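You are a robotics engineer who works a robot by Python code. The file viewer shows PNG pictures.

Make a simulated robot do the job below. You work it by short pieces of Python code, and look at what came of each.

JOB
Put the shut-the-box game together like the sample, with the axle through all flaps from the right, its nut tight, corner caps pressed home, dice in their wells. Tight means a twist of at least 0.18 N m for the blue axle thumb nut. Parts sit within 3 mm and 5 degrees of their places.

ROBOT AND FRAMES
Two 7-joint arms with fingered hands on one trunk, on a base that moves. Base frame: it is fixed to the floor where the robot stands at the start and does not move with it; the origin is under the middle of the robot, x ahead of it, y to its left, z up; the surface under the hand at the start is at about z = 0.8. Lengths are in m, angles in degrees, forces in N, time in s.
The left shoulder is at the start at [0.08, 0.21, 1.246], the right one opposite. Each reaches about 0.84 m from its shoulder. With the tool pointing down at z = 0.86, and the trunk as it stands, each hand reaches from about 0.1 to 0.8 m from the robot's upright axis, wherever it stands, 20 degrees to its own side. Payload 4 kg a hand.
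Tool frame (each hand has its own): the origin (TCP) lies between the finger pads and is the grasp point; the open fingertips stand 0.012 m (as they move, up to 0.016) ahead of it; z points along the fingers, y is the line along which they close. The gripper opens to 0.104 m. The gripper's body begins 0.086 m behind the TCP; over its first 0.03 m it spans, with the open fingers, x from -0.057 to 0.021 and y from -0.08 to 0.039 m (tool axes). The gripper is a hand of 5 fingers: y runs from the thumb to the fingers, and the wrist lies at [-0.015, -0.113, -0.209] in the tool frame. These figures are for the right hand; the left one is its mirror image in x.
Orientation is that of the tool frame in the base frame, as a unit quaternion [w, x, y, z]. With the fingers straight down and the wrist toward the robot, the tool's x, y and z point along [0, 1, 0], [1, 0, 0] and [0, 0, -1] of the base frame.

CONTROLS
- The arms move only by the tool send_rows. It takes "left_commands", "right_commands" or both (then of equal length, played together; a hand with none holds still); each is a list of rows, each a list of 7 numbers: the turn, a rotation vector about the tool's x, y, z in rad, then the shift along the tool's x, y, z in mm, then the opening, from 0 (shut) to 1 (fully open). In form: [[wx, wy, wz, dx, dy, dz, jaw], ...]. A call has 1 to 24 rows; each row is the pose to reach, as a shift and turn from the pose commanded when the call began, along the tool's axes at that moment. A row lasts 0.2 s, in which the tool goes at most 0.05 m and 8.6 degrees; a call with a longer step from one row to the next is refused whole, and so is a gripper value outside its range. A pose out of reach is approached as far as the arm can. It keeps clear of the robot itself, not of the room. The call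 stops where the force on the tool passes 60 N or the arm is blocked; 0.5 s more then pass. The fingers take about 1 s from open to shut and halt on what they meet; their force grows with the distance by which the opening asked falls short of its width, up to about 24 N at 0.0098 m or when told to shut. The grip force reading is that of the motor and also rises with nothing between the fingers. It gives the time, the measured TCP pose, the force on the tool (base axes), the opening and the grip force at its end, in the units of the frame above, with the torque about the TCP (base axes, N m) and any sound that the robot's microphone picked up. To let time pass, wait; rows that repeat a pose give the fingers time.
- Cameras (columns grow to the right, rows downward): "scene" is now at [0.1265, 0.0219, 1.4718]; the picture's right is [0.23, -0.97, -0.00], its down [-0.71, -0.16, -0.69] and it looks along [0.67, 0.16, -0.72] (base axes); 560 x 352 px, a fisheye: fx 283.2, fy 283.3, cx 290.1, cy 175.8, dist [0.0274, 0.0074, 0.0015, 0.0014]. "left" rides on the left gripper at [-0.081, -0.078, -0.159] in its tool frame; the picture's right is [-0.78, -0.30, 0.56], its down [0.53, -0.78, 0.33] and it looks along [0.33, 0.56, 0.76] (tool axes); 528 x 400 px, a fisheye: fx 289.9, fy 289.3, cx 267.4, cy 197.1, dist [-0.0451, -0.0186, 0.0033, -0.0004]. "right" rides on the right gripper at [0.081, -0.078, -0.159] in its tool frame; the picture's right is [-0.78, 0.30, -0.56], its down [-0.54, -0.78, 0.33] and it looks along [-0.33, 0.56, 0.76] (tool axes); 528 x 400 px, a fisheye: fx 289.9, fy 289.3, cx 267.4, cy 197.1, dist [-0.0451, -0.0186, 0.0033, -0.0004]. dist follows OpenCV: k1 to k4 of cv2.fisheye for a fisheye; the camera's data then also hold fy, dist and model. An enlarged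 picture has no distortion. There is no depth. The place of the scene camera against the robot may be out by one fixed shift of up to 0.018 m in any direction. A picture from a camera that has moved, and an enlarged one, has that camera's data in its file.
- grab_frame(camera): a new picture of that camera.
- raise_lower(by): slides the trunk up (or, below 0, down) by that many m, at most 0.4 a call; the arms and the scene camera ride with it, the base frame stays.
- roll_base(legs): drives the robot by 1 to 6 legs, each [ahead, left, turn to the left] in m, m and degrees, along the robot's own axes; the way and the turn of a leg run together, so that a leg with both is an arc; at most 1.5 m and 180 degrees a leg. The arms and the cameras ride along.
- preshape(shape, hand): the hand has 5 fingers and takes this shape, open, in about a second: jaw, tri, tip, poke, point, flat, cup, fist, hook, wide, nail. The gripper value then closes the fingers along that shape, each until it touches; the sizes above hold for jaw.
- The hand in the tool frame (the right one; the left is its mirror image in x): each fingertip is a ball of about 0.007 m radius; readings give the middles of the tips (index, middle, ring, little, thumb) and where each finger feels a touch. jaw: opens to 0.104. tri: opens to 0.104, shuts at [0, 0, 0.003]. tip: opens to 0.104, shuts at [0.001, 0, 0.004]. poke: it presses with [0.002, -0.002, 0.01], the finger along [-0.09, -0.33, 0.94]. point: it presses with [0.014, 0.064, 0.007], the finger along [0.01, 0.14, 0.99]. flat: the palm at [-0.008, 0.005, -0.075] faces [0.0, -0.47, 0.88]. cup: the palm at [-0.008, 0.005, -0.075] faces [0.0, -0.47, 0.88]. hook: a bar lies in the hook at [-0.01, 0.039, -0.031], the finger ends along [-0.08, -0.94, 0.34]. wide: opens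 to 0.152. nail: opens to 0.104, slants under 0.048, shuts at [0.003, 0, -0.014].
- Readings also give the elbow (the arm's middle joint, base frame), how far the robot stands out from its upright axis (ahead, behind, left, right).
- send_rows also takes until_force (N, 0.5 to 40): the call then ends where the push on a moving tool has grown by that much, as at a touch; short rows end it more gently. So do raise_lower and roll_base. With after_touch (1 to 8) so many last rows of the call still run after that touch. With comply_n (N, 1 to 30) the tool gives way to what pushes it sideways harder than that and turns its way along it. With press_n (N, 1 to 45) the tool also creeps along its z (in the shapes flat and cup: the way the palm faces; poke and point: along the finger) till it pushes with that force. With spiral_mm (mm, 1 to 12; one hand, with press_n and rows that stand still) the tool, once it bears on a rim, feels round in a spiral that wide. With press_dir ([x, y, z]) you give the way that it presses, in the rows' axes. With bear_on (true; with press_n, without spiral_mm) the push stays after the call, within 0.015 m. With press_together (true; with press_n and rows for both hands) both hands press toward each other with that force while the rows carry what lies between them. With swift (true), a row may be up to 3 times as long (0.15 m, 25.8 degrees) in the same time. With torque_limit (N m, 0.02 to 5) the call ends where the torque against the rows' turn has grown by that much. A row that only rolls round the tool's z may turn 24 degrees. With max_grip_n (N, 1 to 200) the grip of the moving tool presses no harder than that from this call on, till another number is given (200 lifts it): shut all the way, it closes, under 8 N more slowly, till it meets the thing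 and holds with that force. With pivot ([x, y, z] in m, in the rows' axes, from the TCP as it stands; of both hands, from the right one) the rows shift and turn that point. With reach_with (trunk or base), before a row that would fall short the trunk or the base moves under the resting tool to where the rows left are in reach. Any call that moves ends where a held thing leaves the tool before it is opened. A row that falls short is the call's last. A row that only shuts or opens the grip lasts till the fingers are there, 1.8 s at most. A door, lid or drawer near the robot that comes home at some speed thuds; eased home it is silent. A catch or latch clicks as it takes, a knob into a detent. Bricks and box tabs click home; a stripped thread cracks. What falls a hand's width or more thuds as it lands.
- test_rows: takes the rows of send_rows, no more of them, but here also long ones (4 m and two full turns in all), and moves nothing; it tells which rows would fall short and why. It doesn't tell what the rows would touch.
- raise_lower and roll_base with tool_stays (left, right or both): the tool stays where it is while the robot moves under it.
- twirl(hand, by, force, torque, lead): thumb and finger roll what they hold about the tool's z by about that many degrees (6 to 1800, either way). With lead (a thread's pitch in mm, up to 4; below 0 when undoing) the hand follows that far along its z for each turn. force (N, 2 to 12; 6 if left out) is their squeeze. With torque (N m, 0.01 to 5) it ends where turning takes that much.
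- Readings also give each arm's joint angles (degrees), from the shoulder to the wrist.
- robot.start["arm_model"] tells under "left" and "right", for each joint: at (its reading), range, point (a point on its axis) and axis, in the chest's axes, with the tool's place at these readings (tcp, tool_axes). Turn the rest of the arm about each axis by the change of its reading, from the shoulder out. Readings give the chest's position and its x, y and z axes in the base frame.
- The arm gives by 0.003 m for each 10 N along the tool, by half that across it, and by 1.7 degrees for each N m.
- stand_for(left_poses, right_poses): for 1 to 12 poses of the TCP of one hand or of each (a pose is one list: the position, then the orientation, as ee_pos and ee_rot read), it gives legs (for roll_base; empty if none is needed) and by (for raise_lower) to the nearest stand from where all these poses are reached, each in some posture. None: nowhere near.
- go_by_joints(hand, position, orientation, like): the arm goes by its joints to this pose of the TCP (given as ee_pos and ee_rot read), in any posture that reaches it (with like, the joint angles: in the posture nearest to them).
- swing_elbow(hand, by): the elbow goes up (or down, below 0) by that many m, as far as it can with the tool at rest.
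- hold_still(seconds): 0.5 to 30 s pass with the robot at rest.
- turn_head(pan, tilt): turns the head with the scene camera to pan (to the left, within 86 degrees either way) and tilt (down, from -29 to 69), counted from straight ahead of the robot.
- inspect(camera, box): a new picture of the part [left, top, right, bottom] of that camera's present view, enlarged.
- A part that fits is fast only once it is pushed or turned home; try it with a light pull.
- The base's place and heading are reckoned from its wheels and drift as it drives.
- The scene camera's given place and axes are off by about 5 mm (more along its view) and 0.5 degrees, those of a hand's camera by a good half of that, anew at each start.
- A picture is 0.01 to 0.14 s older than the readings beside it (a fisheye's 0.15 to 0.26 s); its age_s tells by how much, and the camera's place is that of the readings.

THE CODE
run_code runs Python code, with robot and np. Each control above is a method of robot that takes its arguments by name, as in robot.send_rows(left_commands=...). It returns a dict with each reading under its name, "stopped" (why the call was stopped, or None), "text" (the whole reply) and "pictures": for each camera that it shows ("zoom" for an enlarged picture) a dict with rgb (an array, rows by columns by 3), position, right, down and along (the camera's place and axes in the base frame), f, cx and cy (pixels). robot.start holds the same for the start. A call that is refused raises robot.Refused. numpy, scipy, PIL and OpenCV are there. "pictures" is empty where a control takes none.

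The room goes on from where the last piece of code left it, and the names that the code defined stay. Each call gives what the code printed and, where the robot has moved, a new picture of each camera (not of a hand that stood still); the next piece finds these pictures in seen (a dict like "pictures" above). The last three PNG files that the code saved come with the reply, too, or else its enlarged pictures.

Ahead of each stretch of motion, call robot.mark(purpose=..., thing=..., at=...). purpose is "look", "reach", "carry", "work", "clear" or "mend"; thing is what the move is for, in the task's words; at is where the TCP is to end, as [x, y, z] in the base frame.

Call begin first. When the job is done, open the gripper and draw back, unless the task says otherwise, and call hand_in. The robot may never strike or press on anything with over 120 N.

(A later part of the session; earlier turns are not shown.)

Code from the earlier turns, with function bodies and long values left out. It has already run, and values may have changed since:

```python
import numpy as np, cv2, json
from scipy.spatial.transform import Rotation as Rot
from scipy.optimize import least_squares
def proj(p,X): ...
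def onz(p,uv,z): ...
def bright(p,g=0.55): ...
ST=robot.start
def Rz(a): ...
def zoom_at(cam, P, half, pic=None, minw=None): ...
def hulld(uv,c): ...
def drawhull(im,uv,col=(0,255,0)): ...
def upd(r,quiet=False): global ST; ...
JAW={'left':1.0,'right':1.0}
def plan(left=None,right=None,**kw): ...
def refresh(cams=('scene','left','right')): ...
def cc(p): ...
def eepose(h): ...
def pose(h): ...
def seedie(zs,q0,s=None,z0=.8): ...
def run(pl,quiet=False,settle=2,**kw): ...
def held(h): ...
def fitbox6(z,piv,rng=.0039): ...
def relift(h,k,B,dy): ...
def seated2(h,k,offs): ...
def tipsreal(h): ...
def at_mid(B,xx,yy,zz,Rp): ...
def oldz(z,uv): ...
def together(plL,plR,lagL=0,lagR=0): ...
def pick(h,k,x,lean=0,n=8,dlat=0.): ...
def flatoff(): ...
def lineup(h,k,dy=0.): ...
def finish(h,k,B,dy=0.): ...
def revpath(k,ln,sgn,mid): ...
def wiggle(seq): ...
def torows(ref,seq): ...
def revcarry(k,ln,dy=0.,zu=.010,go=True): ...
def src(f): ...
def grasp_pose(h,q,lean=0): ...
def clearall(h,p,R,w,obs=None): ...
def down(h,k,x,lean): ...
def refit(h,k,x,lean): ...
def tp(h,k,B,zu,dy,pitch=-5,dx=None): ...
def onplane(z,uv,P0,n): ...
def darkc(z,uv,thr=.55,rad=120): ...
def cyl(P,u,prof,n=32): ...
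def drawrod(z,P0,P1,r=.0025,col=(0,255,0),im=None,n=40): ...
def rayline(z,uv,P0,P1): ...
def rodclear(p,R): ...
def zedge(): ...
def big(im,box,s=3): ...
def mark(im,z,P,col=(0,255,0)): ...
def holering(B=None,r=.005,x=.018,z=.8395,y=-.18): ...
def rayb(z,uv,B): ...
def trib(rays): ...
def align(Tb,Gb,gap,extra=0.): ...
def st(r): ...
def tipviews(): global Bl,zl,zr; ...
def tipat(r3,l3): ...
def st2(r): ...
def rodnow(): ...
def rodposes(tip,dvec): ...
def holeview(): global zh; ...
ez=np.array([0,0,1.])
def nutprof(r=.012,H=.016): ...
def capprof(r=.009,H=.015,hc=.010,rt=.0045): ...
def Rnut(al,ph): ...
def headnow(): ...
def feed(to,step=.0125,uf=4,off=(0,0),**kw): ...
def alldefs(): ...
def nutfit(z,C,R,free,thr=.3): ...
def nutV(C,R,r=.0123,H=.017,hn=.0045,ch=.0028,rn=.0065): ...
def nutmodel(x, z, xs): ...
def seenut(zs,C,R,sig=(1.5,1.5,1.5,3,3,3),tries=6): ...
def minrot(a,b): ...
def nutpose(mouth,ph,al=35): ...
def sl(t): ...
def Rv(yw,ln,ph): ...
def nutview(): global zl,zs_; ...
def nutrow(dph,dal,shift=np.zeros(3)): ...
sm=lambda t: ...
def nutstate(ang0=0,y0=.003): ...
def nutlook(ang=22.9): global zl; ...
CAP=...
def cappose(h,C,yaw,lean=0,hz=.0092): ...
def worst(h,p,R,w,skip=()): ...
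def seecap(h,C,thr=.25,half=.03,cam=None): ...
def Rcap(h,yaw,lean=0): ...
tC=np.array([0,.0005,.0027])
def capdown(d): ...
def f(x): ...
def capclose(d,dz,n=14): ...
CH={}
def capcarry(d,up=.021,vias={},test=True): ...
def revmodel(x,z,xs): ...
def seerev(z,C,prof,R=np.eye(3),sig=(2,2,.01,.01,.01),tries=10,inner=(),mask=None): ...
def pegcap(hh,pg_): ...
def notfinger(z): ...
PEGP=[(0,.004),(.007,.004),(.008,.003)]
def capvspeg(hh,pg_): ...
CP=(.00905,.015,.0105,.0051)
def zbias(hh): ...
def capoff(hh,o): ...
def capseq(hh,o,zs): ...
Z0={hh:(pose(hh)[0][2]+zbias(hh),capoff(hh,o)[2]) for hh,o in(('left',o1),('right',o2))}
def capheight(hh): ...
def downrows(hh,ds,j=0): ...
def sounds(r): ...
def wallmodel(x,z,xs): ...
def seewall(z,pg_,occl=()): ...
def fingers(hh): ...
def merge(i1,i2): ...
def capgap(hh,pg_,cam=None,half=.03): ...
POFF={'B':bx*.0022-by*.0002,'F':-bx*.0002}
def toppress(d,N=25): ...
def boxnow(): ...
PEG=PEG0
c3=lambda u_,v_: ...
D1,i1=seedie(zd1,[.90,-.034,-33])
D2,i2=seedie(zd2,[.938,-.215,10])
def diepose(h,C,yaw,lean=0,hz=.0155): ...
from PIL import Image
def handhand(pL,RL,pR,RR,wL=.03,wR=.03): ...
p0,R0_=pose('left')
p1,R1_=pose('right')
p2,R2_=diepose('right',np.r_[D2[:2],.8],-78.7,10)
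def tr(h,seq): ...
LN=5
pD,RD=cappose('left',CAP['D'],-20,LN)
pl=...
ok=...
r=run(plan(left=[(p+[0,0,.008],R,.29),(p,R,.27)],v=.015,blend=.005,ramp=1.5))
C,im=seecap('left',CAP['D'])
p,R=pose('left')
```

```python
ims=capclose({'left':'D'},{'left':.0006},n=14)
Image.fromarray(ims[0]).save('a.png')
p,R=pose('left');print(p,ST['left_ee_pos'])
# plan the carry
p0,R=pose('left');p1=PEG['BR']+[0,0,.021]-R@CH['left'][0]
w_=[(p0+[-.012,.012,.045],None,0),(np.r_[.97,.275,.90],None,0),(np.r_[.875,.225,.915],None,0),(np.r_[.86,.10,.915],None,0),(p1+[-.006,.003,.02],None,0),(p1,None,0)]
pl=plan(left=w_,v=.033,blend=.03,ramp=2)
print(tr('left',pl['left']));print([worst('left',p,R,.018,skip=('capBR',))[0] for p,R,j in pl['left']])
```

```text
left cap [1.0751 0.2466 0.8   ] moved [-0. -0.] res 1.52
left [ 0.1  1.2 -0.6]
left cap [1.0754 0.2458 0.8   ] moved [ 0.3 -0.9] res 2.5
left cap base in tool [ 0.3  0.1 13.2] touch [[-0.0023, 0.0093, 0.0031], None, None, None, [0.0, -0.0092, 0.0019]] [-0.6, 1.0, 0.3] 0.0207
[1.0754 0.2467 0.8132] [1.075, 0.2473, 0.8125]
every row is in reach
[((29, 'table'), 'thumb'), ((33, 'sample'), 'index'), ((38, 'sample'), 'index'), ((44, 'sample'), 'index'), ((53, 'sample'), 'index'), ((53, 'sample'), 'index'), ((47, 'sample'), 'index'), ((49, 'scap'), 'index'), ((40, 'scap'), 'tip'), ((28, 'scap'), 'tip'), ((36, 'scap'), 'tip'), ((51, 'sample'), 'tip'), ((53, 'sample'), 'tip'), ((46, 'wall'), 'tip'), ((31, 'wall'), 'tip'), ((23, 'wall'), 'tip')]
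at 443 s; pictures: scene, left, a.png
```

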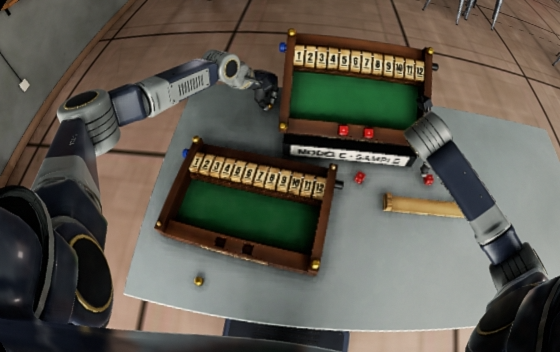

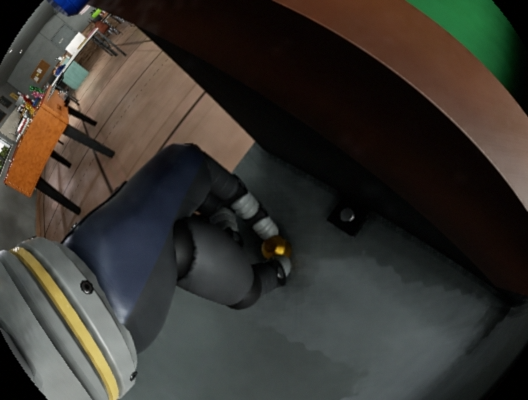

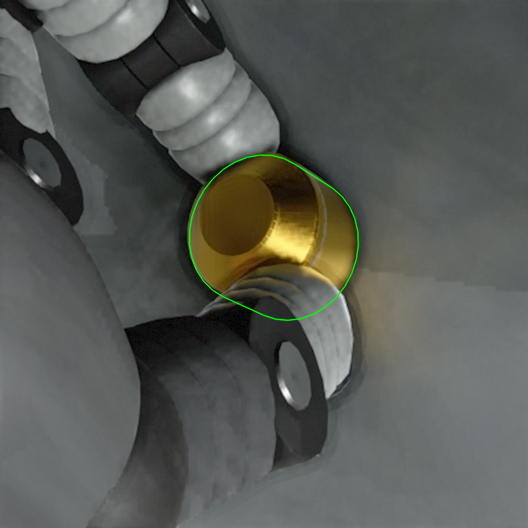

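```python
robot.mark(purpose='carry',thing='corner cap to the back right peg',at=list(map(float,p1-[0,0,.018])))
r=run(pl);print(r['left_touch'],r['left_gripper_width'])
o=capvspeg('left','BR');Image.fromarray(o[3]).save('a.png');print(np.round(capoff('left',o)*1000,1),zbias('left'))
```

```text
left t 447.2 pos [0.8817 0.0351 0.8854] err [-2.3 -1.4 -1.1] [ 0.1  0.  -0. ] F [-0.1, 0.6, -1.6] w 0.0192 g 14.3 elbow [0.74 0.41 1.12] q [  20   75 -100  102   39  -62   70]
[[-0.0003, 0.009, 0.0035], None, None, None, [0.0, -0.0085, 0.0024]] 0.0192
Traceback (most recent call last):
  File "code207", line 34, in seerev
    z.pop('_rk',None);x0=rs.normal(0,.7,5)*sig*(i>0);x,out=edgefit([z],revmodel,x0,sig,Ns=(9,5,3,3),prior=np.zeros(5),minG=.06)
                                                           ~~~~~~~^^^^^^^^^^^^^^^^^^^^^^^^^^^^^^^^^^^^^^^^^^^^^^^^^^^^^^^^^^^^^
  File "code37", line 25, in edgefit
    P,T_,pol=model(x,z,xs);ms.append(search(z,P,T_,pol,N,minG))
                                     ~~~~~~^^^^^^^^^^^^^^^^^^^
  File "code57", line 9, in search
    m,n,ok=_search(z,Pw,Tw,np.sign(pol),N,minG);k=np.abs(pol)==2
           ~~~~~~~^^^^^^^^^^^^^^^^^^^^^^^^^^^^^
  File "code37", line 13, in search
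    G=(uv[:,None]+n[:,None]*s[None,:,None]+t[:,None]*o).astype(np.float32);acc=acc+cv2.remap(im,G[...,0],G[...,1],cv2.INTER_LINEAR,borderMode=cv2.BORDER_REPLICATE)/3
                                                                                   ~~~~~~~~~^^^^^^^^^^^^^^^^^^^^^^^^^^^^^^^^^^^^^^^^^^^^^^^^^^^^^^^^^^^^^^^^^^^^^^^
cv2.error: OpenCV(4.12.0) /io/opencv/modules/imgproc/src/imgwarp.cpp:1703: error: (-215:Assertion failed) !_map1.empty() in function 'remap'
at 447 s; pictures: scene, left, 1600_zoom.png
```

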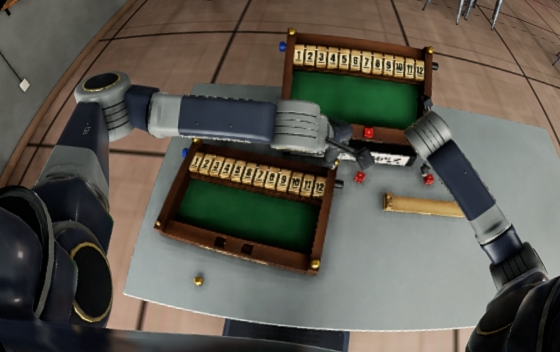

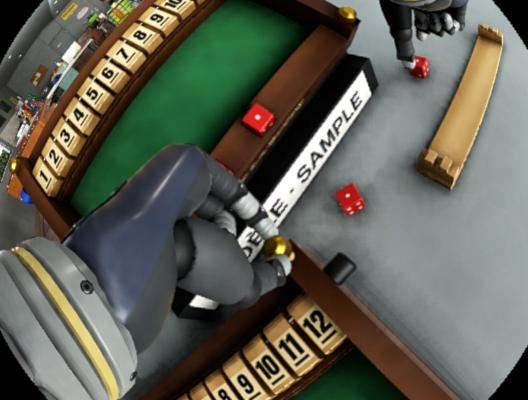

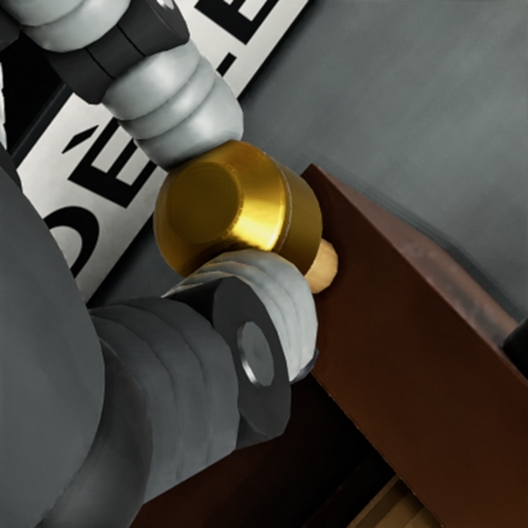

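```python
print(POFF,PEGP)
hh='left';refresh([hh]);z,C,Rc=pegcap(hh,'BR');p,R=pose(hh);nf=notfinger(z)
th=proj(cc(z),p+R@np.array(ST[hh+'_fingertips'][4]));yy,xx=np.mgrid[:nf.shape[0],:nf.shape[1]];rad=.0085*z['f']/np.linalg.norm(p-z['position'])
nf=nf*((xx-th[0])**2+(yy-th[1])**2>rad**2)
C2,R2,x,n,i1=seerev(z,C,capprof(*CP),Rc,sig=(1,1,.4,2,2),tries=8,inner=(1,2),mask=nf);print(C2,np.degrees(R2[:2,2]),x,n)
W_,n,i2=seewall(z,'BR',[cyl(C2,R2[:,2],[(0,.011),(.017,.011)])]+fingers(hh));W2=W_+POFF.get('B',0);print(W_,W2,n)
im=merge(i1,i2).copy();drawhull(im,proj(cc(z),cyl(W2,ez,PEGP)));Image.fromarray(big(im,(104,104,424,424),3)).save('a.png')
```

```text
{'B': array([ 0.0022, -0.0002,  0.    ]), 'F': array([-0.0002, -0.    , -0.    ])} [(0, 0.004), (0.007, 0.004), (0.008, 0.003)]
[0.8821 0.034  0.8716] [-0.0288 -0.1927] [ 0.1652  0.0343 -0.2739 -0.0066  0.0053] 58
[0.884  0.0348 0.8523] [0.8862 0.0346 0.8523] 31
at 447 s; pictures: a.png
```

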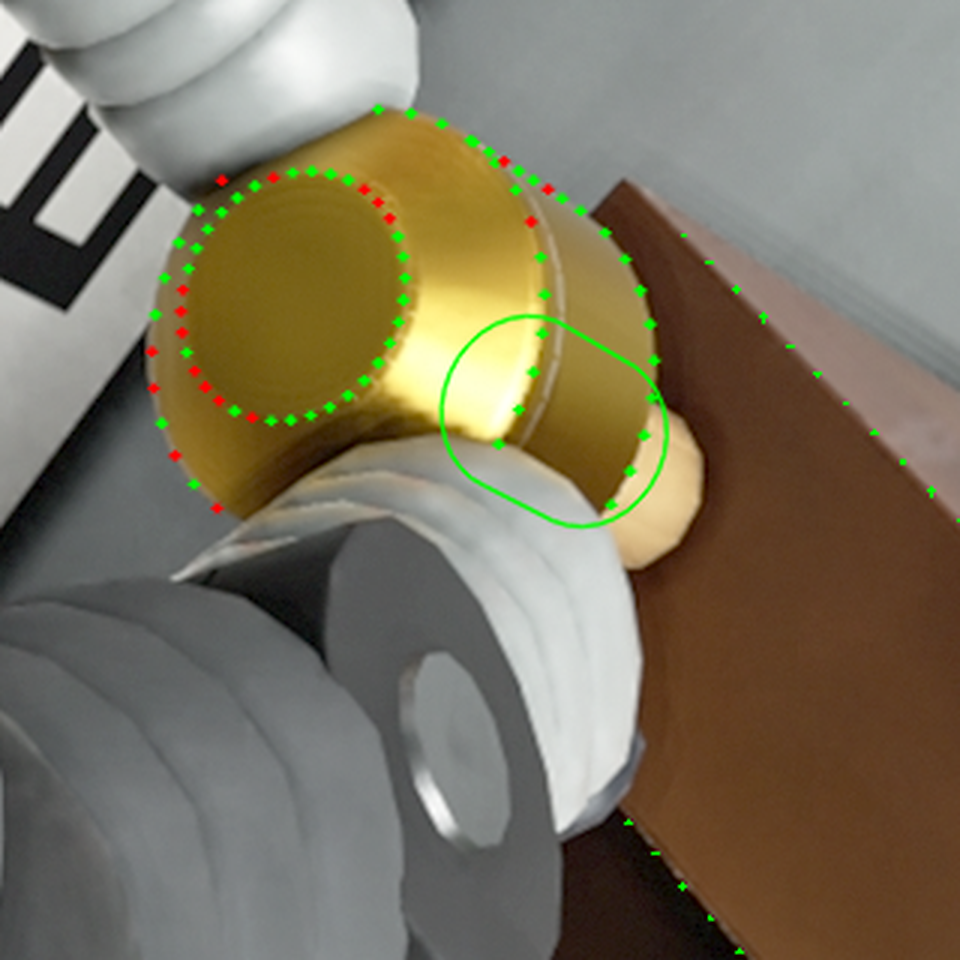

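```python
def pegfoot(z,P0):
    a=cv2.GaussianBlur(np.asarray(z['rgb']).astype(np.float32),(0,0),.7);L=a.sum(2)
    uv0=proj(cc(z),P0);yy,xx=np.mgrid[:L.shape[0],:L.shape[1]]
    brown=((a[...,0]-a[...,1])/(a[...,0]+a[...,1]+10)>.17)&(L<260)
    beige=(L>330)&(a[...,2]/(a[...,0]+1)>.42)&(a[...,2]/(a[...,0]+1)<.8)&((xx-uv0[0])**2+(yy-uv0[1])**2<70**2)
    beige=cv2.morphologyEx(beige.astype(np.uint8),cv2.MORPH_OPEN,np.ones((3,3)))
    from skimage import measure
    return a,L,brown,beige
a=np.asarray(z['rgb']).astype(np.float32);L=cv2.GaussianBlur(a.sum(2),(0,0),.6)
c0=np.array([104+640/3,104+480/3]);pts=[]
for ang in np.radians(np.linspace(-62,85,16)):
    d=np.array([np.cos(ang),np.sin(ang)]);s=np.arange(8,45,.25);G=(c0+s[:,None]*d).astype(np.float32)
    v=cv2.remap(L,G[None,:,0],G[None,:,1],cv2.INTER_LINEAR)[0];i=np.argmin(np.gradient(v));pts.append(G[i])
pts=np.array(pts)
def f(x):return hulld(proj(cc(z),cyl(PEG['BR']+[x[0]/1000,x[1]/1000,0],ez,PEGP)),pts)
s=least_squares(f,[-.5,-1],loss='soft_l1');P2=PEG['BR']+[s.x[0]/1000,s.x[1]/1000,0];print(P2,np.round(s.fun,1))
cor=onz(cc(z),np.array([104+625/3,104+179/3]),.8523);print('corner',cor,np.round((cor-P2)*1000,1))
im=np.asarray(z['rgb']).copy();drawhull(im,proj(cc(z),cyl(P2,ez,PEGP)));Image.fromarray(big(im,(104,104,424,424),3)).save('a.png')
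o=(C2,R2,P2);print(np.round(capoff('left',o)*1000,1),zbias('left'))
```

```text
[0.8834 0.0348 0.8523] [-0.3 -0.4 -0.6  0.2  0.6  0.3  0.4 -0.4 -0.1  0.4 -0.2 -0.   0.2  0.  -0.1 -0.3]
corner [0.894  0.0251 0.8523] [10.6 -9.7  0. ]
[-1.2 -0.8 19. ] -0.0003394770982652062
at 447 s; pictures: a.png
```

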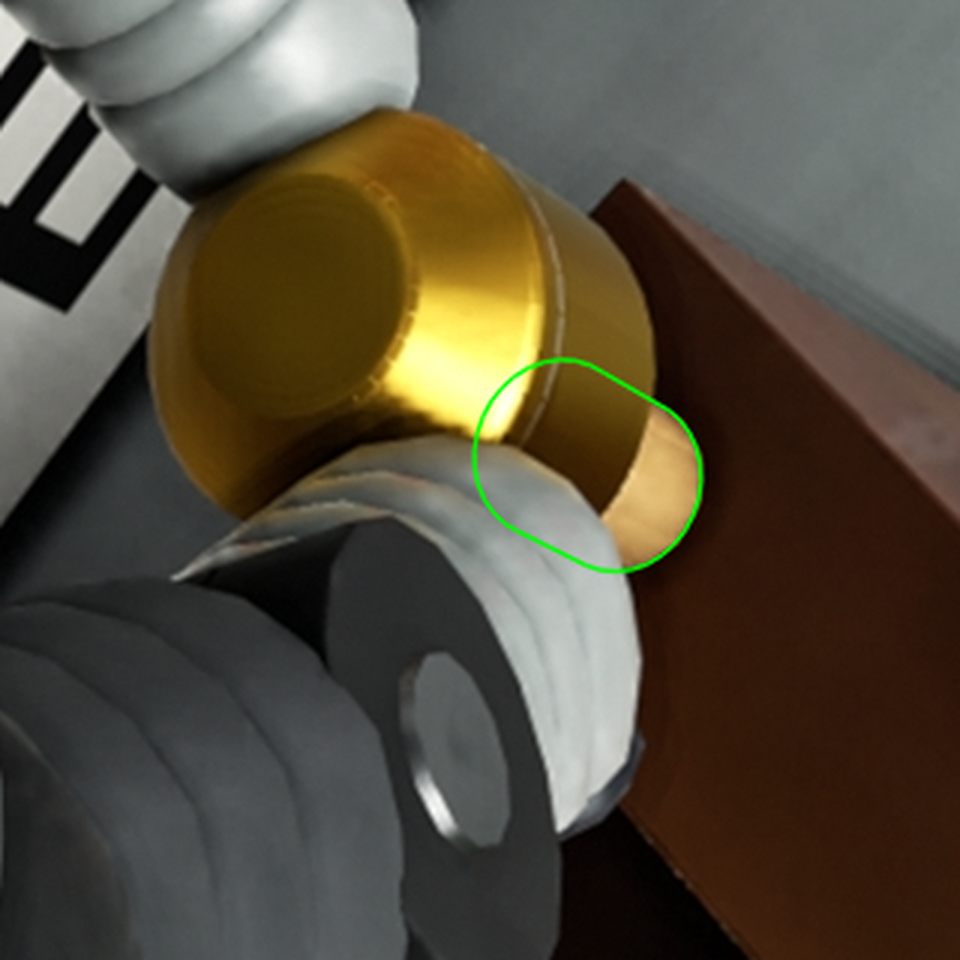

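```python
CH['left']=(R.T@(C2-p),R.T@R2)
d=capoff('left',o);Z0['left']=(pose('left')[0][2]+zbias('left'),d[2])
seq=capseq('left',o,[13,13,11.5,9.5,8,6.5,5,3.5,2,.5])
robot.mark(purpose='carry',thing='corner cap onto the back right peg',at=list(map(float,seq[-1][0])))
r=run({'left':seq},settle=0,until_force=3);sounds(r);print('height',capheight('left'),r['left_touch'])
z,C,Rc=pegcap('left','BR');Image.fromarray(big(bright(z,.7),(104,104,424,424),2)).save('a.png')
```

```text
left offset used [-1.2 -0.8 19. ]
left t 449.5 pos [0.8836 0.037  0.8678] err [0.7 1.1 0.9] [ 0.1 -0.   0. ] F [-0.8, 1.1, 0.8] w 0.0192 g 13.8 elbow [0.73 0.4  1.11] q [  20   72 -102  100   37  -60   70]
tail: []
height 1.4 [[-0.0001, 0.009, 0.0029], None, None, None, [-0.0002, -0.0092, 0.0024]]
at 450 s; pictures: scene, left, a.png
```

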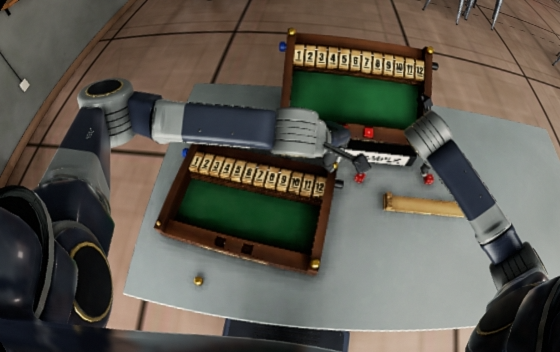

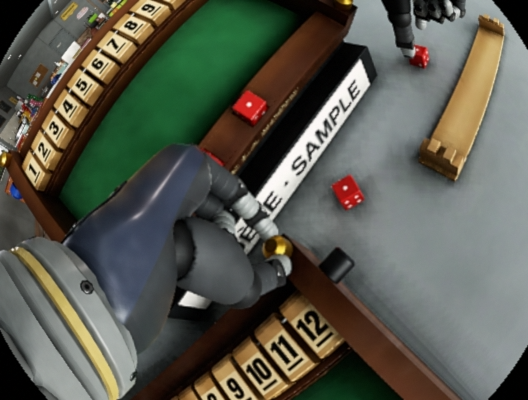

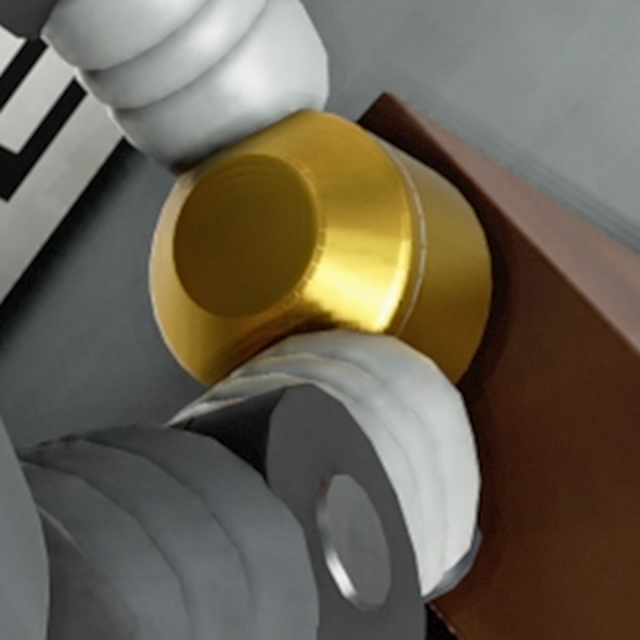

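```python
def toppress2(hh,pg_,N=25,extra=.002):
    p,R=pose(hh);pm=(p+eepose(hh)[0])/2;f=np.array(ST[hh+'_fingertips'])[[0,4]];o=R@np.r_[f[:,0].mean(),f[:,1].mean(),0]*.7-(R@[0,0,.007]);o[2]=0;b=p+o
    zt=.8523+.016+extra+.0103+(p[2]-pm[2]);at=lambda z_:np.r_[b[:2],z_]
    seq=[(p,R,.26),(at(p[2]+.006),R,.26),(at(zt-.001),R,.26),(at(zt+.004),R,.14),(at(zt+.005),R,0),(at(zt+.004),R,0),(at(zt+.0025),R,0),(at(zt+.001),R,0)]
    robot.mark(purpose='work',thing='corner cap: press home',at=list(map(float,at(zt-extra))))
    r=run({hh:seq},settle=0);print(r[hh+'_touch'],r[hh+'_gripper_width']);z0=pose(hh)[0][2]+zbias(hh)
    r=upd(robot.send_rows(**{hh+'_commands':[[0,0,0,0,0,0,0]]*6},press_n=N,press_dir=list(map(float,R.T@-ez))));refresh();st2(r);sounds(r);print('sank',round((pose(hh)[0][2]+zbias(hh)-z0)*1000,1));return r
r=toppress2('left','BR',25,.0015)
z=zoom_at('left',PEG['BR']+[0,0,.008],.03);Image.fromarray(big(bright(z,.7),(104,104,424,424),2)).save('a.png')
```

```text
left t 452.2 pos [0.8842 0.0367 0.8785] err [ 0.8 -0.9 -2.8] [-0.  -0.1 -0.1] F [-0.2, 0.8, -0.3] w 0.0 g 6.2 elbow [0.74 0.41 1.12] q [  20   73 -101  101   38  -61   70]
Traceback (most recent call last):
  File "code231", line 8, in <module>
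    r=toppress2('left','BR',25,.0015)
  File "code231", line 6, in toppress2
    r=run({hh:seq},settle=0);print(r[hh+'_touch'],r[hh+'_gripper_width']);z0=pose(hh)[0][2]+zbias(hh)
                                   ~^^^^^^^^^^^^^
KeyError: 'left_touch'
at 452 s; pictures: scene, left
```

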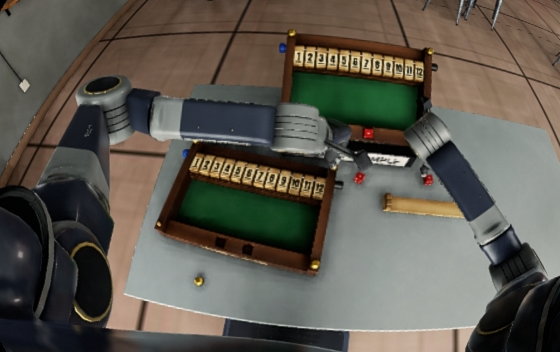

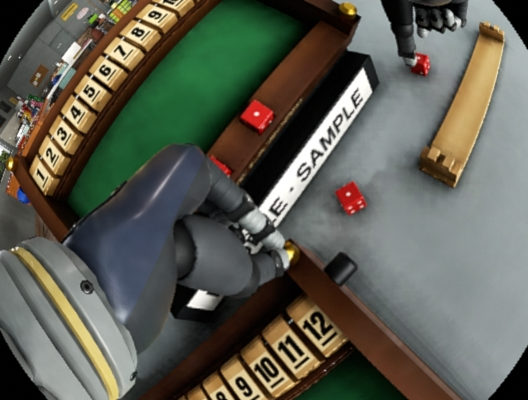

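```python
hh='left';p,R=pose(hh);f=np.array(ST[hh+'_fingertips'])[[0,4]];tip=p+R@(f.mean(0)+[0,0,.0072]);print(np.round((tip-P2)*1000,1),ST['left_ee_pos'])
z=zoom_at('left',PEG['BR']+[0,0,.008],.03);Image.fromarray(big(bright(z,.7),(104,104,424,424),2)).save('b.png')
if np.linalg.norm((tip-P2)[:2])<.0025:
    z0=p[2]+zbias(hh)
    r=upd(robot.send_rows(left_commands=[[0,0,0,0,0,0,0]]*6,press_n=25,press_dir=list(map(float,R.T@-ez))));refresh();st2(r);sounds(r);print('sank',round((pose(hh)[0][2]+zbias(hh)-z0)*1000,1))
    z=zoom_at('left',PEG['BR']+[0,0,.008],.03);Image.fromarray(big(bright(z,.7),(104,104,424,424),2)).save('a.png')
```

```text
[-1.5  0.7 16.1] [0.8834, 0.0362, 0.8792]
left [0.8844, 0.0366, 0.8751] {'ft_force': [-2.6, 1.8, 24.8], 'mean force': [-1.3, 0.32, 18.16], 'gripper_width': 0.0, 'grasp_force': 4.6, 'touch': [None, None, None, None, [0.0012, -0.005, 0.007]]} [[-0.0012, 0.0014, 0.0038], [0.0014, -0.0071, 0.003]]
right [0.9376, -0.2175, 0.8446] {'ft_force': [0.7, 0.1, -0.5], 'mean force': [-0.13, -0.11, -0.16], 'gripper_width': 0.0377, 'grasp_force': 0.1} [[-0.0001, 0.0254, 0.0045], [0.0004, -0.0277, 0.0037]]
tail: ['heard: snap']
sank -3.1
at 454 s; pictures: scene, left, b.png, a.png
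```

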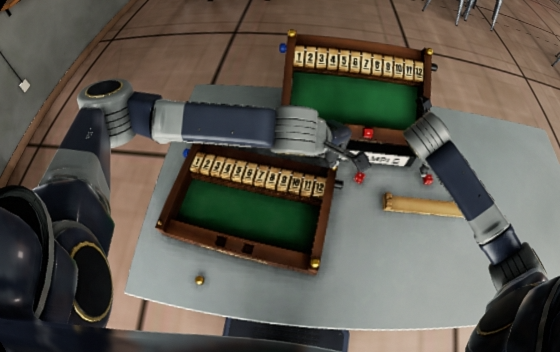

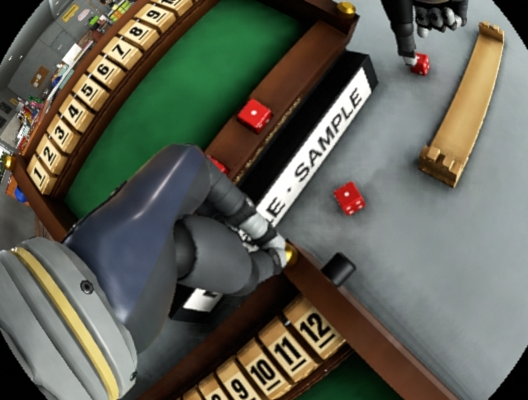

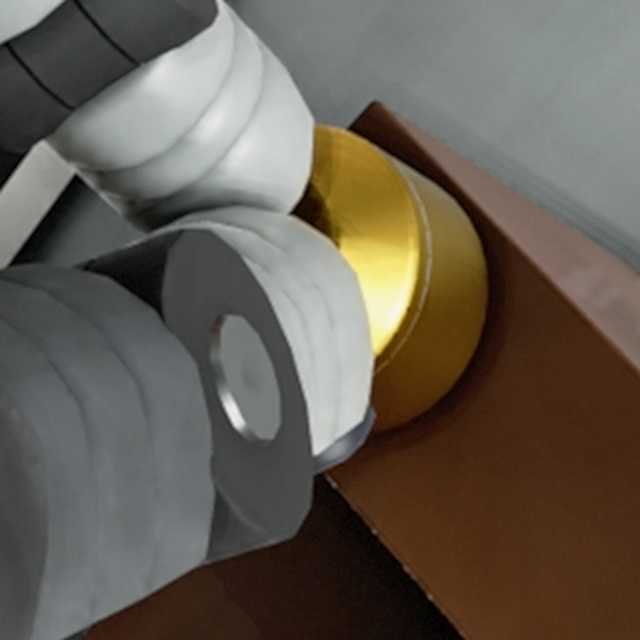

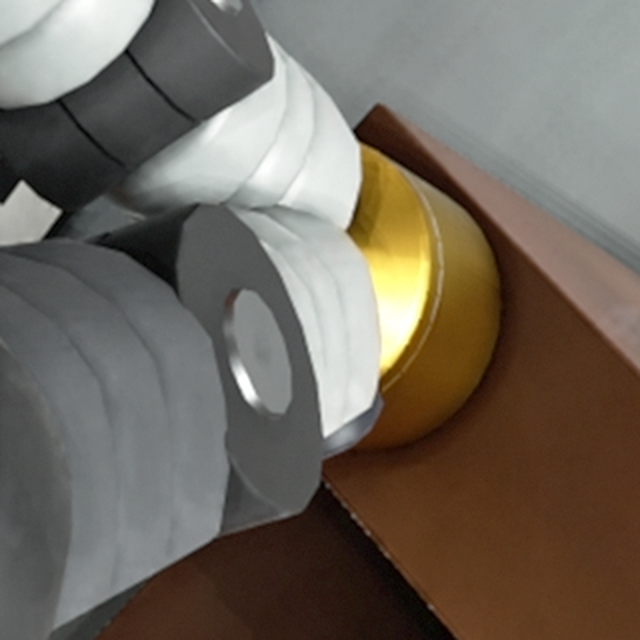

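```python
p0,R0_=pose('left')
for yw in(-60,-80,-100,-120):
    pA,RA=cappose('left',CAP['A'],yw,0);pF,RF=cappose('left',PEG['FL'],yw,0)
    w_=[(p0+ez*.03,None,0),(np.r_[.76,.19,.92],Rcap('left',(-20+yw)/2,2),.15),(pA+[.03,0,.08],RA,.33),(pA+ez*.03,RA,.33),(pA,RA,.27),(pA+ez*.07,RA,0),(pF+ez*.035,RA,0),(pF,RA,0)]
    q=plan(left=w_,v=.035,blend=.02,ramp=2);print(yw,len(q['left']),tr('left',q['left']),worst('left',pA,RA,.03),worst('left',pF,RF,.03,skip=('capFL',)))
refresh();zR=zoom_at('right',np.r_[D2[:2],.81],.03)
q,ims=seedie([zR],D2,s=.02);print(q,D2)
zs=zoom_at('left',np.r_[D1[:2],.81],.03);q1,im1=seedie([zs],D1,s=.02)
# sample dice from the left camera
zz=robot.inspect(camera='left',box=[225,85,285,145])['pictures']['zoom']
Image.fromarray(np.hstack([cv2.resize(np.asarray(i),(480,480)) for i in(ims[0],im1[0],zz['rgb'])])).save('a.png')
```

```text
-60 23 left hand would fall short: row 14, 15, 16, 17, 18, 19, 20, 21 (row 14: joint 1, 3 at its end (1 is at the shoulder); short by 0.019 m and 0.0 degrees; another posture of the arm reaches the last pose; with reach_with the robot looks for a place from which the rows are in reach) [((20, 'table'), 'thumb'), ((22, 'table'), 'index')] [((5, 'wall'), 'tip'), ((25, 'wall'), 'thumb')]
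-80 23 every row is in reach [((20, 'table'), 'thumb'), ((22, 'table'), 'index')] [((7, 'wall'), 'tip'), ((27, 'wall'), 'thumb')]
-100 23 every row is in reach [((20, 'table'), 'thumb'), ((22, 'table'), 'index')] [((6, 'wall'), 'tip'), ((27, 'wall'), 'thumb')]
-120 25 every row is in reach [((20, 'table'), 'thumb'), ((22, 'table'), 'index')] [((5, 'wall'), 'tip'), ((25, 'wall'), 'thumb')]
die [ 939.2 -216.9    4.6   18. ] res 6.14
[ 0.9392 -0.2169  4.6127] [ 0.939  -0.2175 11.2729]
die [897.9 -35.1 -19.8  18. ] res 1.47
at 454 s; pictures: scene, a.png
```

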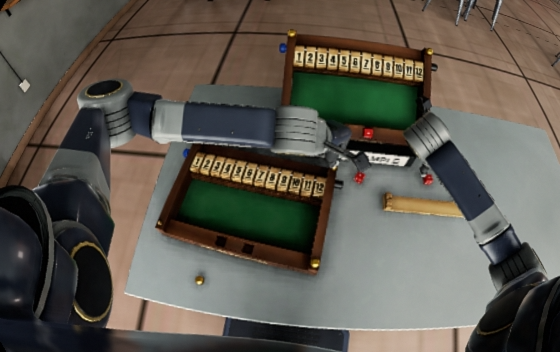

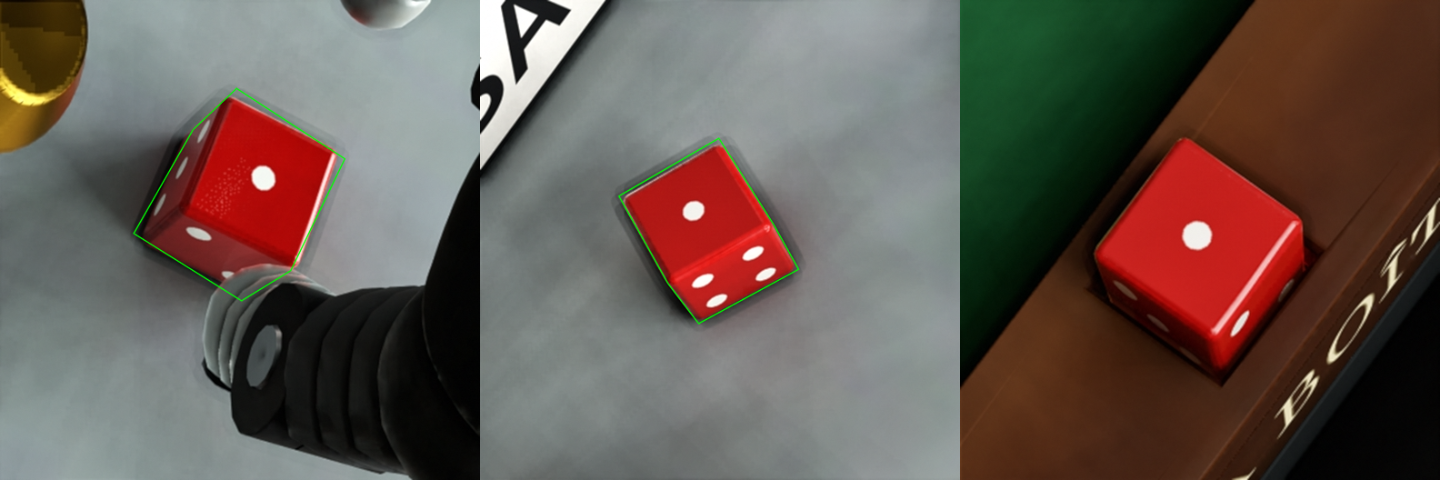

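```python
_sph=np.array([[np.cos(a)*np.cos(b),np.sin(a)*np.cos(b),np.sin(b)] for a in np.linspace(0,2*np.pi,12,endpoint=False) for b in np.radians([-60,-30,0,30,60])]+[[0,0,1],[0,0,-1]])
def rcube(s=.02,r=.0015):
    V=np.array([[i,j,k] for i in(-1,1) for j in(-1,1) for k in(-1,1)],float);return np.vstack([v*(s/2-r)+_sph[(_sph*v>=-1e-9).all(1)]*r for v in V])
def diepts(z,C):
    a=cv2.GaussianBlur(np.asarray(z['rgb']).astype(np.float32),(0,0),.7)
    red=((a[...,0]-a[...,1])/(a[...,0]+a[...,1]+20)>.33)&(a[...,2]>a[...,1]*.6)
    n,lab,st,ce=cv2.connectedComponentsWithStats(red.astype(np.uint8));uv=proj(cc(z),C)
    k=max(range(1,n),key=lambda i:st[i,4]/(1+(np.linalg.norm(ce[i]-uv)/60)**2));m=(lab==k).astype(np.uint8)
    c=max(cv2.findContours(m,cv2.RETR_EXTERNAL,cv2.CHAIN_APPROX_NONE)[0],key=len)[:,0].astype(float)
    hull=cv2.convexHull(c.astype(np.float32))[:,0];c=c[hulld(hull,c)>-1.5][::3]
    white=(a.min(2)>.62*a.max(2))&(a.sum(2)>330);n,lab,st,ce=cv2.connectedComponentsWithStats(white.astype(np.uint8))
    return c,[(ce[i],st[i,4]) for i in range(1,n) if 40<st[i,4]<3000]
def seedie2(z,C,Rd,sig=(5,5,.05,.05,.05,15),r=.0015,s=.02):
    c,pips=diepts(z,C);sig=np.array(sig,float);V=rcube(s,r);cam=cc(z);t=proj(cam,C+Rd@[0,0,s/2])
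    pp=min(pips,key=lambda q:np.linalg.norm(q[0]-t))[0] if pips else None
    def st_(x):return C+x[:3]/1000,Rot.from_rotvec(np.radians(x[3:])).as_matrix()@Rd
    def f(x):
        C2,R2=st_(x);e=hulld(proj(cam,V@R2.T+C2),c)+.5;e=np.where(e<0,np.maximum(e,-2)+.05*e,e)
        return np.r_[e,(proj(cam,C2+R2@[0,0,s/2])-pp)*4 if pp is not None else [],x/sig*2]
    b=min((least_squares(f,np.r_[0,0,0,0,0,d]+1e-3,loss='soft_l1') for d in(0,-5,5)),key=lambda s_:s_.cost);C2,R2=st_(b.x)
    im=np.asarray(z['rgb']).copy();drawhull(im,proj(cam,V@R2.T+C2));u=proj(cam,C2+R2@[0,0,s/2]);cv2.circle(im,(int(u[0]),int(u[1])),2,(0,0,255),-1)
    print('die',np.round(C2,4),'yaw',round(np.degrees(np.arctan2(R2[1,0],R2[0,0])),1),'tilt',np.round(np.degrees(R2[:2,2]),1),'res',round(float(np.median(np.abs(b.fun[:len(c)]))),2),'pip',np.round(b.fun[len(c):len(c)+2]/4,1));return C2,R2,im
for r_ in(.001,.0015,.002):
  for s_ in(.0195,.02):
    print(r_,s_);A_=seedie2(zR,np.r_[D2[:2],.8+s_/2],Rz(D2[2]),r=r_,s=s_);B_=seedie2(zs,np.r_[D1[:2],.8+s_/2],Rz(D1[2]),r=r_,s=s_)
A_=seedie2(zR,np.r_[D2[:2],.81],Rz(D2[2]));B_=seedie2(zs,np.r_[D1[:2],.81],Rz(D1[2]))
Image.fromarray(np.hstack([cv2.resize(i,(528,528)) for i in(A_[2],B_[2])])).save('a.png')
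```

```text
0.001 0.0195
die [ 0.9391 -0.217   0.8098] yaw 11.3 tilt [ 0. -0.] res 0.71 pip [-0.6  0.5]
die [ 0.8977 -0.035   0.8098] yaw -19.8 tilt [ 0. -0.] res 0.8 pip [1.7 1.3]
0.001 0.02
die [ 0.9391 -0.2169  0.81  ] yaw 8.2 tilt [0. 0.] res 1.14 pip [0.4 0.5]
die [ 0.8978 -0.035   0.81  ] yaw -20.0 tilt [-0.  0.] res 0.96 pip [ 0.5 -0.3]
0.0015 0.0195
die [ 0.9392 -0.2171  0.8098] yaw 12.0 tilt [-0. -0.] res 1.7 pip [-0.7 -0.1]
die [ 0.8977 -0.035   0.8099] yaw -19.9 tilt [ 0. -0.] res 1.5 pip [1.5 1.1]
0.0015 0.02
die [ 0.9391 -0.2169  0.81  ] yaw 10.9 tilt [0. 0.] res 0.48 pip [0.3 0.4]
die [ 0.8976 -0.035   0.81  ] yaw -19.9 tilt [-0.  0.] res 0.47 pip [1.1 0.7]
0.002 0.0195
die [ 0.9393 -0.2171  0.8098] yaw 13.2 tilt [-0. -0.] res 2.81 pip [-1.4 -0.9]
die [ 0.8969 -0.0347  0.8115] yaw -20.0 tilt [ 0. -0.] res 1.62 pip [1.3 0.9]
0.002 0.02
die [ 0.9391 -0.2169  0.81  ] yaw 11.5 tilt [ 0. -0.] res 0.73 pip [ 0.1 -0. ]
die [ 0.8976 -0.035   0.81  ] yaw -20.0 tilt [ 0. -0.] res 0.7 pip [1.1 0.6]
die [ 0.9391 -0.2169  0.81  ] yaw 10.9 tilt [0. 0.] res 0.48 pip [0.3 0.4]
die [ 0.8976 -0.035   0.81  ] yaw -19.9 tilt [-0.  0.] res 0.47 pip [1.1 0.7]
at 454 s; pictures: a.png
```

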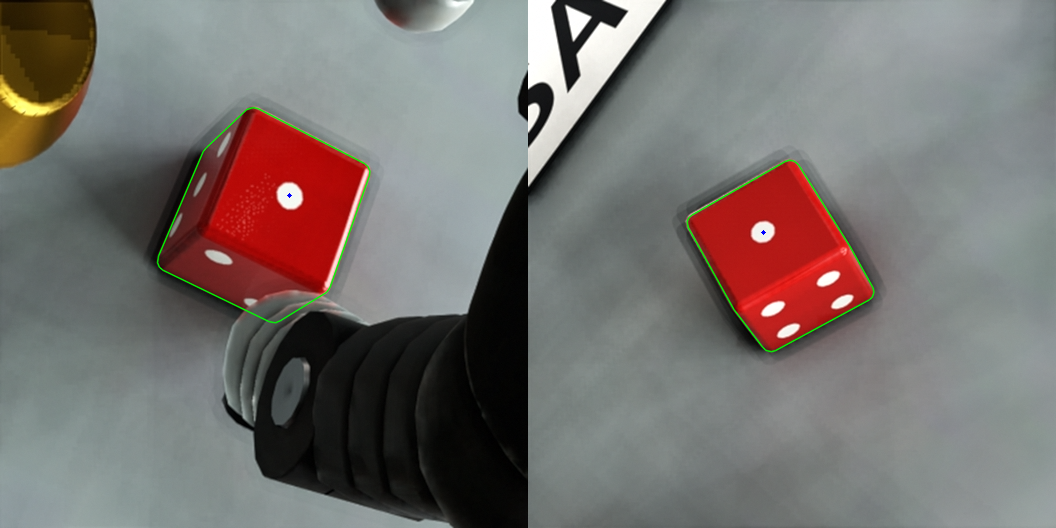

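```python
D2=np.array([.9391,-.2169,11.0]);D1=np.array([.8980,-.0347,-20.0])
YA=-95;p0,R0_=pose('left');pA,RA=cappose('left',CAP['A'],YA,0)
wl=[(p0+ez*.025,None,0),(np.r_[.76,.19,.915],Rcap('left',-55,2),.15),(pA+[.025,0,.075],RA,.33),(pA+ez*.03,RA,.33)]
p2,R2_=diepose('right',np.r_[D2[:2],.8],D2[2]-90,10)
pl=plan(left=wl,v=.035,blend=.02,ramp=2)
print(tr('left',pl['left']),[worst('left',p,R,j*.104)[0][0][0] for p,R,j in pl['left']])
pl['left']=[(p+ez*.010,R,j) for p,R,j in pl['left']]      # the command still lies about 10 mm deeper from the press
pr=plan(right=[(p2+ez*.012,R2_,.36),(p2+ez*.001,R2_,.33)],v=.008,blend=.004,ramp=1.5)
pl=together(pl,pr,0,max(0,len(pl['left'])-len(pr['right'])))
robot.mark(purpose='reach',thing='corner cap (front left); right hand round the far die',at=list(map(float,pA)))
r=run(pl);refresh();print(r.get('right_touch'),ST['right_ee_pos'],ST['left_ee_pos'])
C,im=seecap('left',CAP['A']);zR=zoom_at('right',np.r_[D2[:2],.81],.03);A_=seedie2(zR,np.r_[D2[:2],.81],Rz(D2[2]))
Image.fromarray(np.hstack([cv2.resize(i,(528,528)) for i in(im,A_[2])])).save('a.png')
```

```text
every row is in reach [5, 22, 35, 62, 75, 89, 102, 81, 62, 52, 47, 49, 54, 58, 50]
left t 457.4 pos [0.5686 0.2601 0.8426] err [ 0.1  1.5 -9.3] [ 0.1  0.  -0. ] F [0.1, -0.2, 0.5] w 0.0312 g 0.0 elbow [0.41 0.55 1.21] q [  98   89 -139  131  101  -43  -88]
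right t 457.4 pos [ 0.9392 -0.2176  0.8179] err [ 0.7 -1.1 -1.2] [-0.3  0.2 -0.2] F [0.5, 0.0, 0.8] w 0.0335 g 0.1 elbow [ 0.66 -0.32  0.98] q [  52   45  -86   93    6 -106  118]
None [0.9393, -0.2161, 0.818] [0.5678, 0.2601, 0.8414]
left cap [0.5686 0.2574 0.8   ] moved [ 0.2 -0.6] res 0.57
die [ 0.9386 -0.2178  0.8099] yaw 10.4 tilt [-0.  0.] res 0.96 pip [0.  0.1]
at 457 s; pictures: scene, right, left, a.png
```

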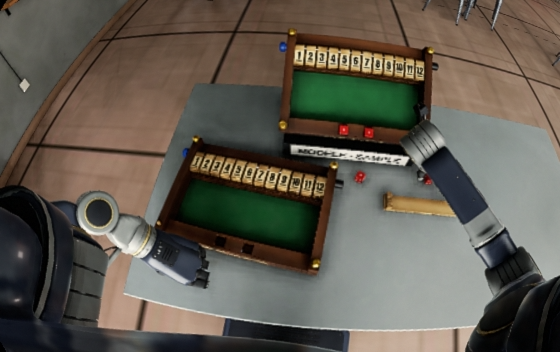

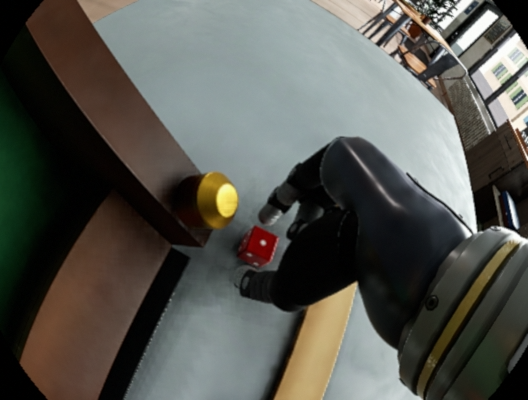

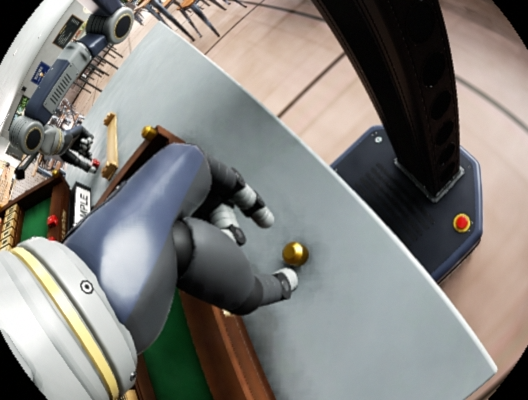

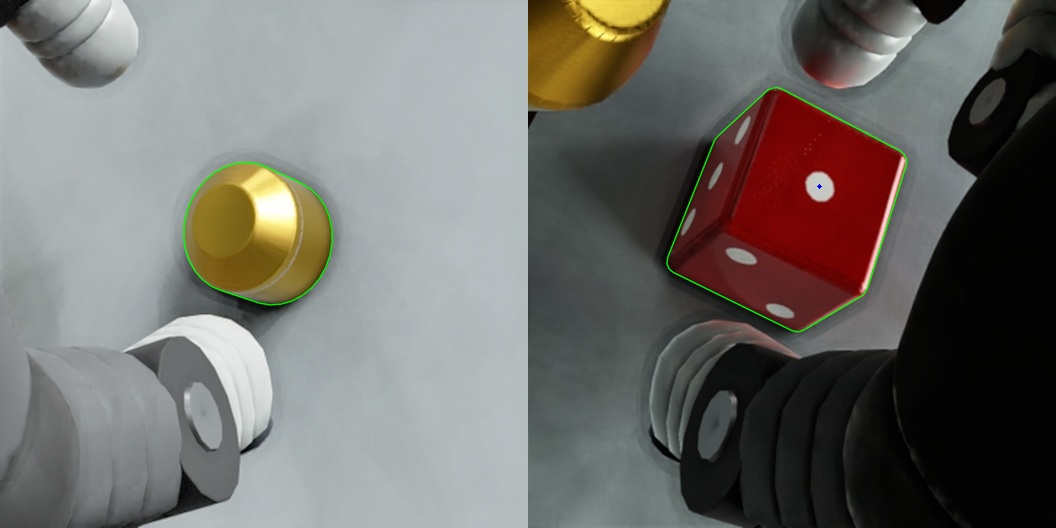

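```python
CAP['A']=C;D2=np.r_[A_[0][:2],10.7]
p,R=cappose('left',C,YA,0,.0102);p=p-ez*zbias('left');print(p)
r=run(plan(left=[(p+[0,0,.012],R,.29),(p,R,.27)],v=.012,blend=.005,ramp=1.5))
C,im=seecap('left',CAP['A']);CAP['A']=C;p,R=pose('left')
print('to go',np.round((C+[0,0,.0092]-(p+R@tC))*1000,1),'ee z',ST['left_ee_pos'][2],r.get('left_touch'),r.get('left_mean force'))
Image.fromarray(im).save('a.png')
```

```text
[0.5686 0.2579 0.8135]
left t 458.7 pos [0.5692 0.2588 0.8133] err [ 0.5  0.9 -0.2] [0.2 0.  0. ] F [0.2, -0.4, 4.3] w 0.0271 g 0.1 elbow [0.42 0.55 1.18] q [  96   84 -143  126   96  -41  -87]
left cap [0.5684 0.258  0.8   ] moved [-0.2  0.6] res 0.84
to go [-0.7 -0.3 -1.4] ee z 0.8133 [None, None, None, None, [-0.0032, -0.0258, 0.0122]] [-0.09, 0.57, 3.44]
at 459 s; pictures: scene, left, a.png
```

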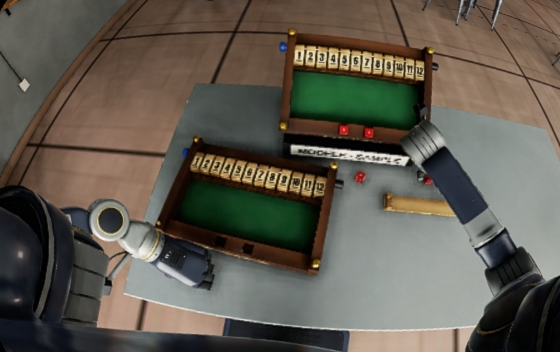

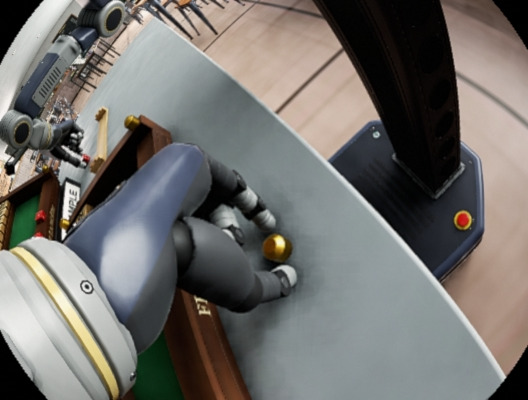

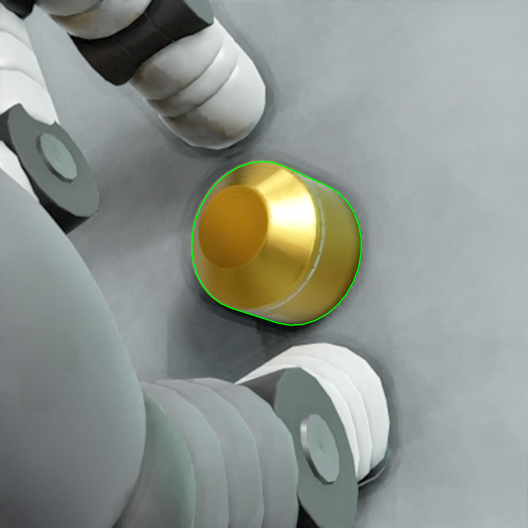

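```python
def dieoff(h,D,hz=.0158):
    p,R=pose(h);o=np.r_[D[:2],.8+hz]-(p+R@tC);o[2]-=zbias(h);return R.T@o*1000
p,R=pose('left');o=CAP['A']-(p+R@tC);o[2]=.0006;dL=R.T@o*1000;dR=dieoff('right',D2);print(dL,dR)
r=upd(robot.send_rows(left_commands=[[0,0,0,*dL,.22],[0,0,0,*dL,0]],right_commands=[[0,0,0,*dR,.25],[0,0,0,*dR,0]],max_grip_n=14));JAW['left']=JAW['right']=0.;refresh();st2(r)
C,im=seecap('left',CAP['A']);p,R=pose('left');CH['left']=(R.T@(C-p),R.T);print(np.round(CH['left'][0]*1000,1))
zR=zoom_at('right',np.r_[D2[:2],.81],.03);A_=seedie2(zR,np.r_[D2[:2],.81],Rz(D2[2]),sig=(5,5,.3,2,2,10))
p,R=pose('right');DH={'right':(R.T@(A_[0]-p),R.T@A_[1])};print(np.round(DH['right'][0]*1000,1))
Image.fromarray(np.hstack([cv2.resize(i,(528,528)) for i in(im,A_[2])])).save('a.png')
```

```text
[-0.7252  0.324  -0.5952] [-0.9369 -0.5754 -0.7844]
left [0.5693, 0.2599, 0.8132] {'ft_force': [0.0, 0.5, 2.4], 'gripper_width': 0.0183, 'grasp_force': 13.5, 'touch': [[-0.0016, 0.0077, 0.0028], None, None, None, [-0.0001, -0.0101, 0.0029]]} [[-0.0008, 0.012, 0.003], [0.0, -0.0146, 0.002]]
right [0.9383, -0.2164, 0.8176] {'ft_force': [0.2, 0.2, -0.6], 'gripper_width': 0.014, 'grasp_force': 13.6, 'touch': [[0.0018, 0.0082, 0.0037], None, None, None, [-0.0001, -0.0115, 0.0026]]} [[0.002, 0.0121, 0.0036], [-0.0002, -0.017, 0.0036]]
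left cap [0.5681 0.259  0.8   ] moved [-0.2  1. ] res 1.18
[-0.8 -0.2 13.2]
die [ 0.939  -0.2157  0.8096] yaw 14.1 tilt [-0.8 -0.3] res 0.6 pip [-0.1  0.2]
[-0.6 -1.2  9. ]
at 461 s; pictures: scene, right, left, a.png
```

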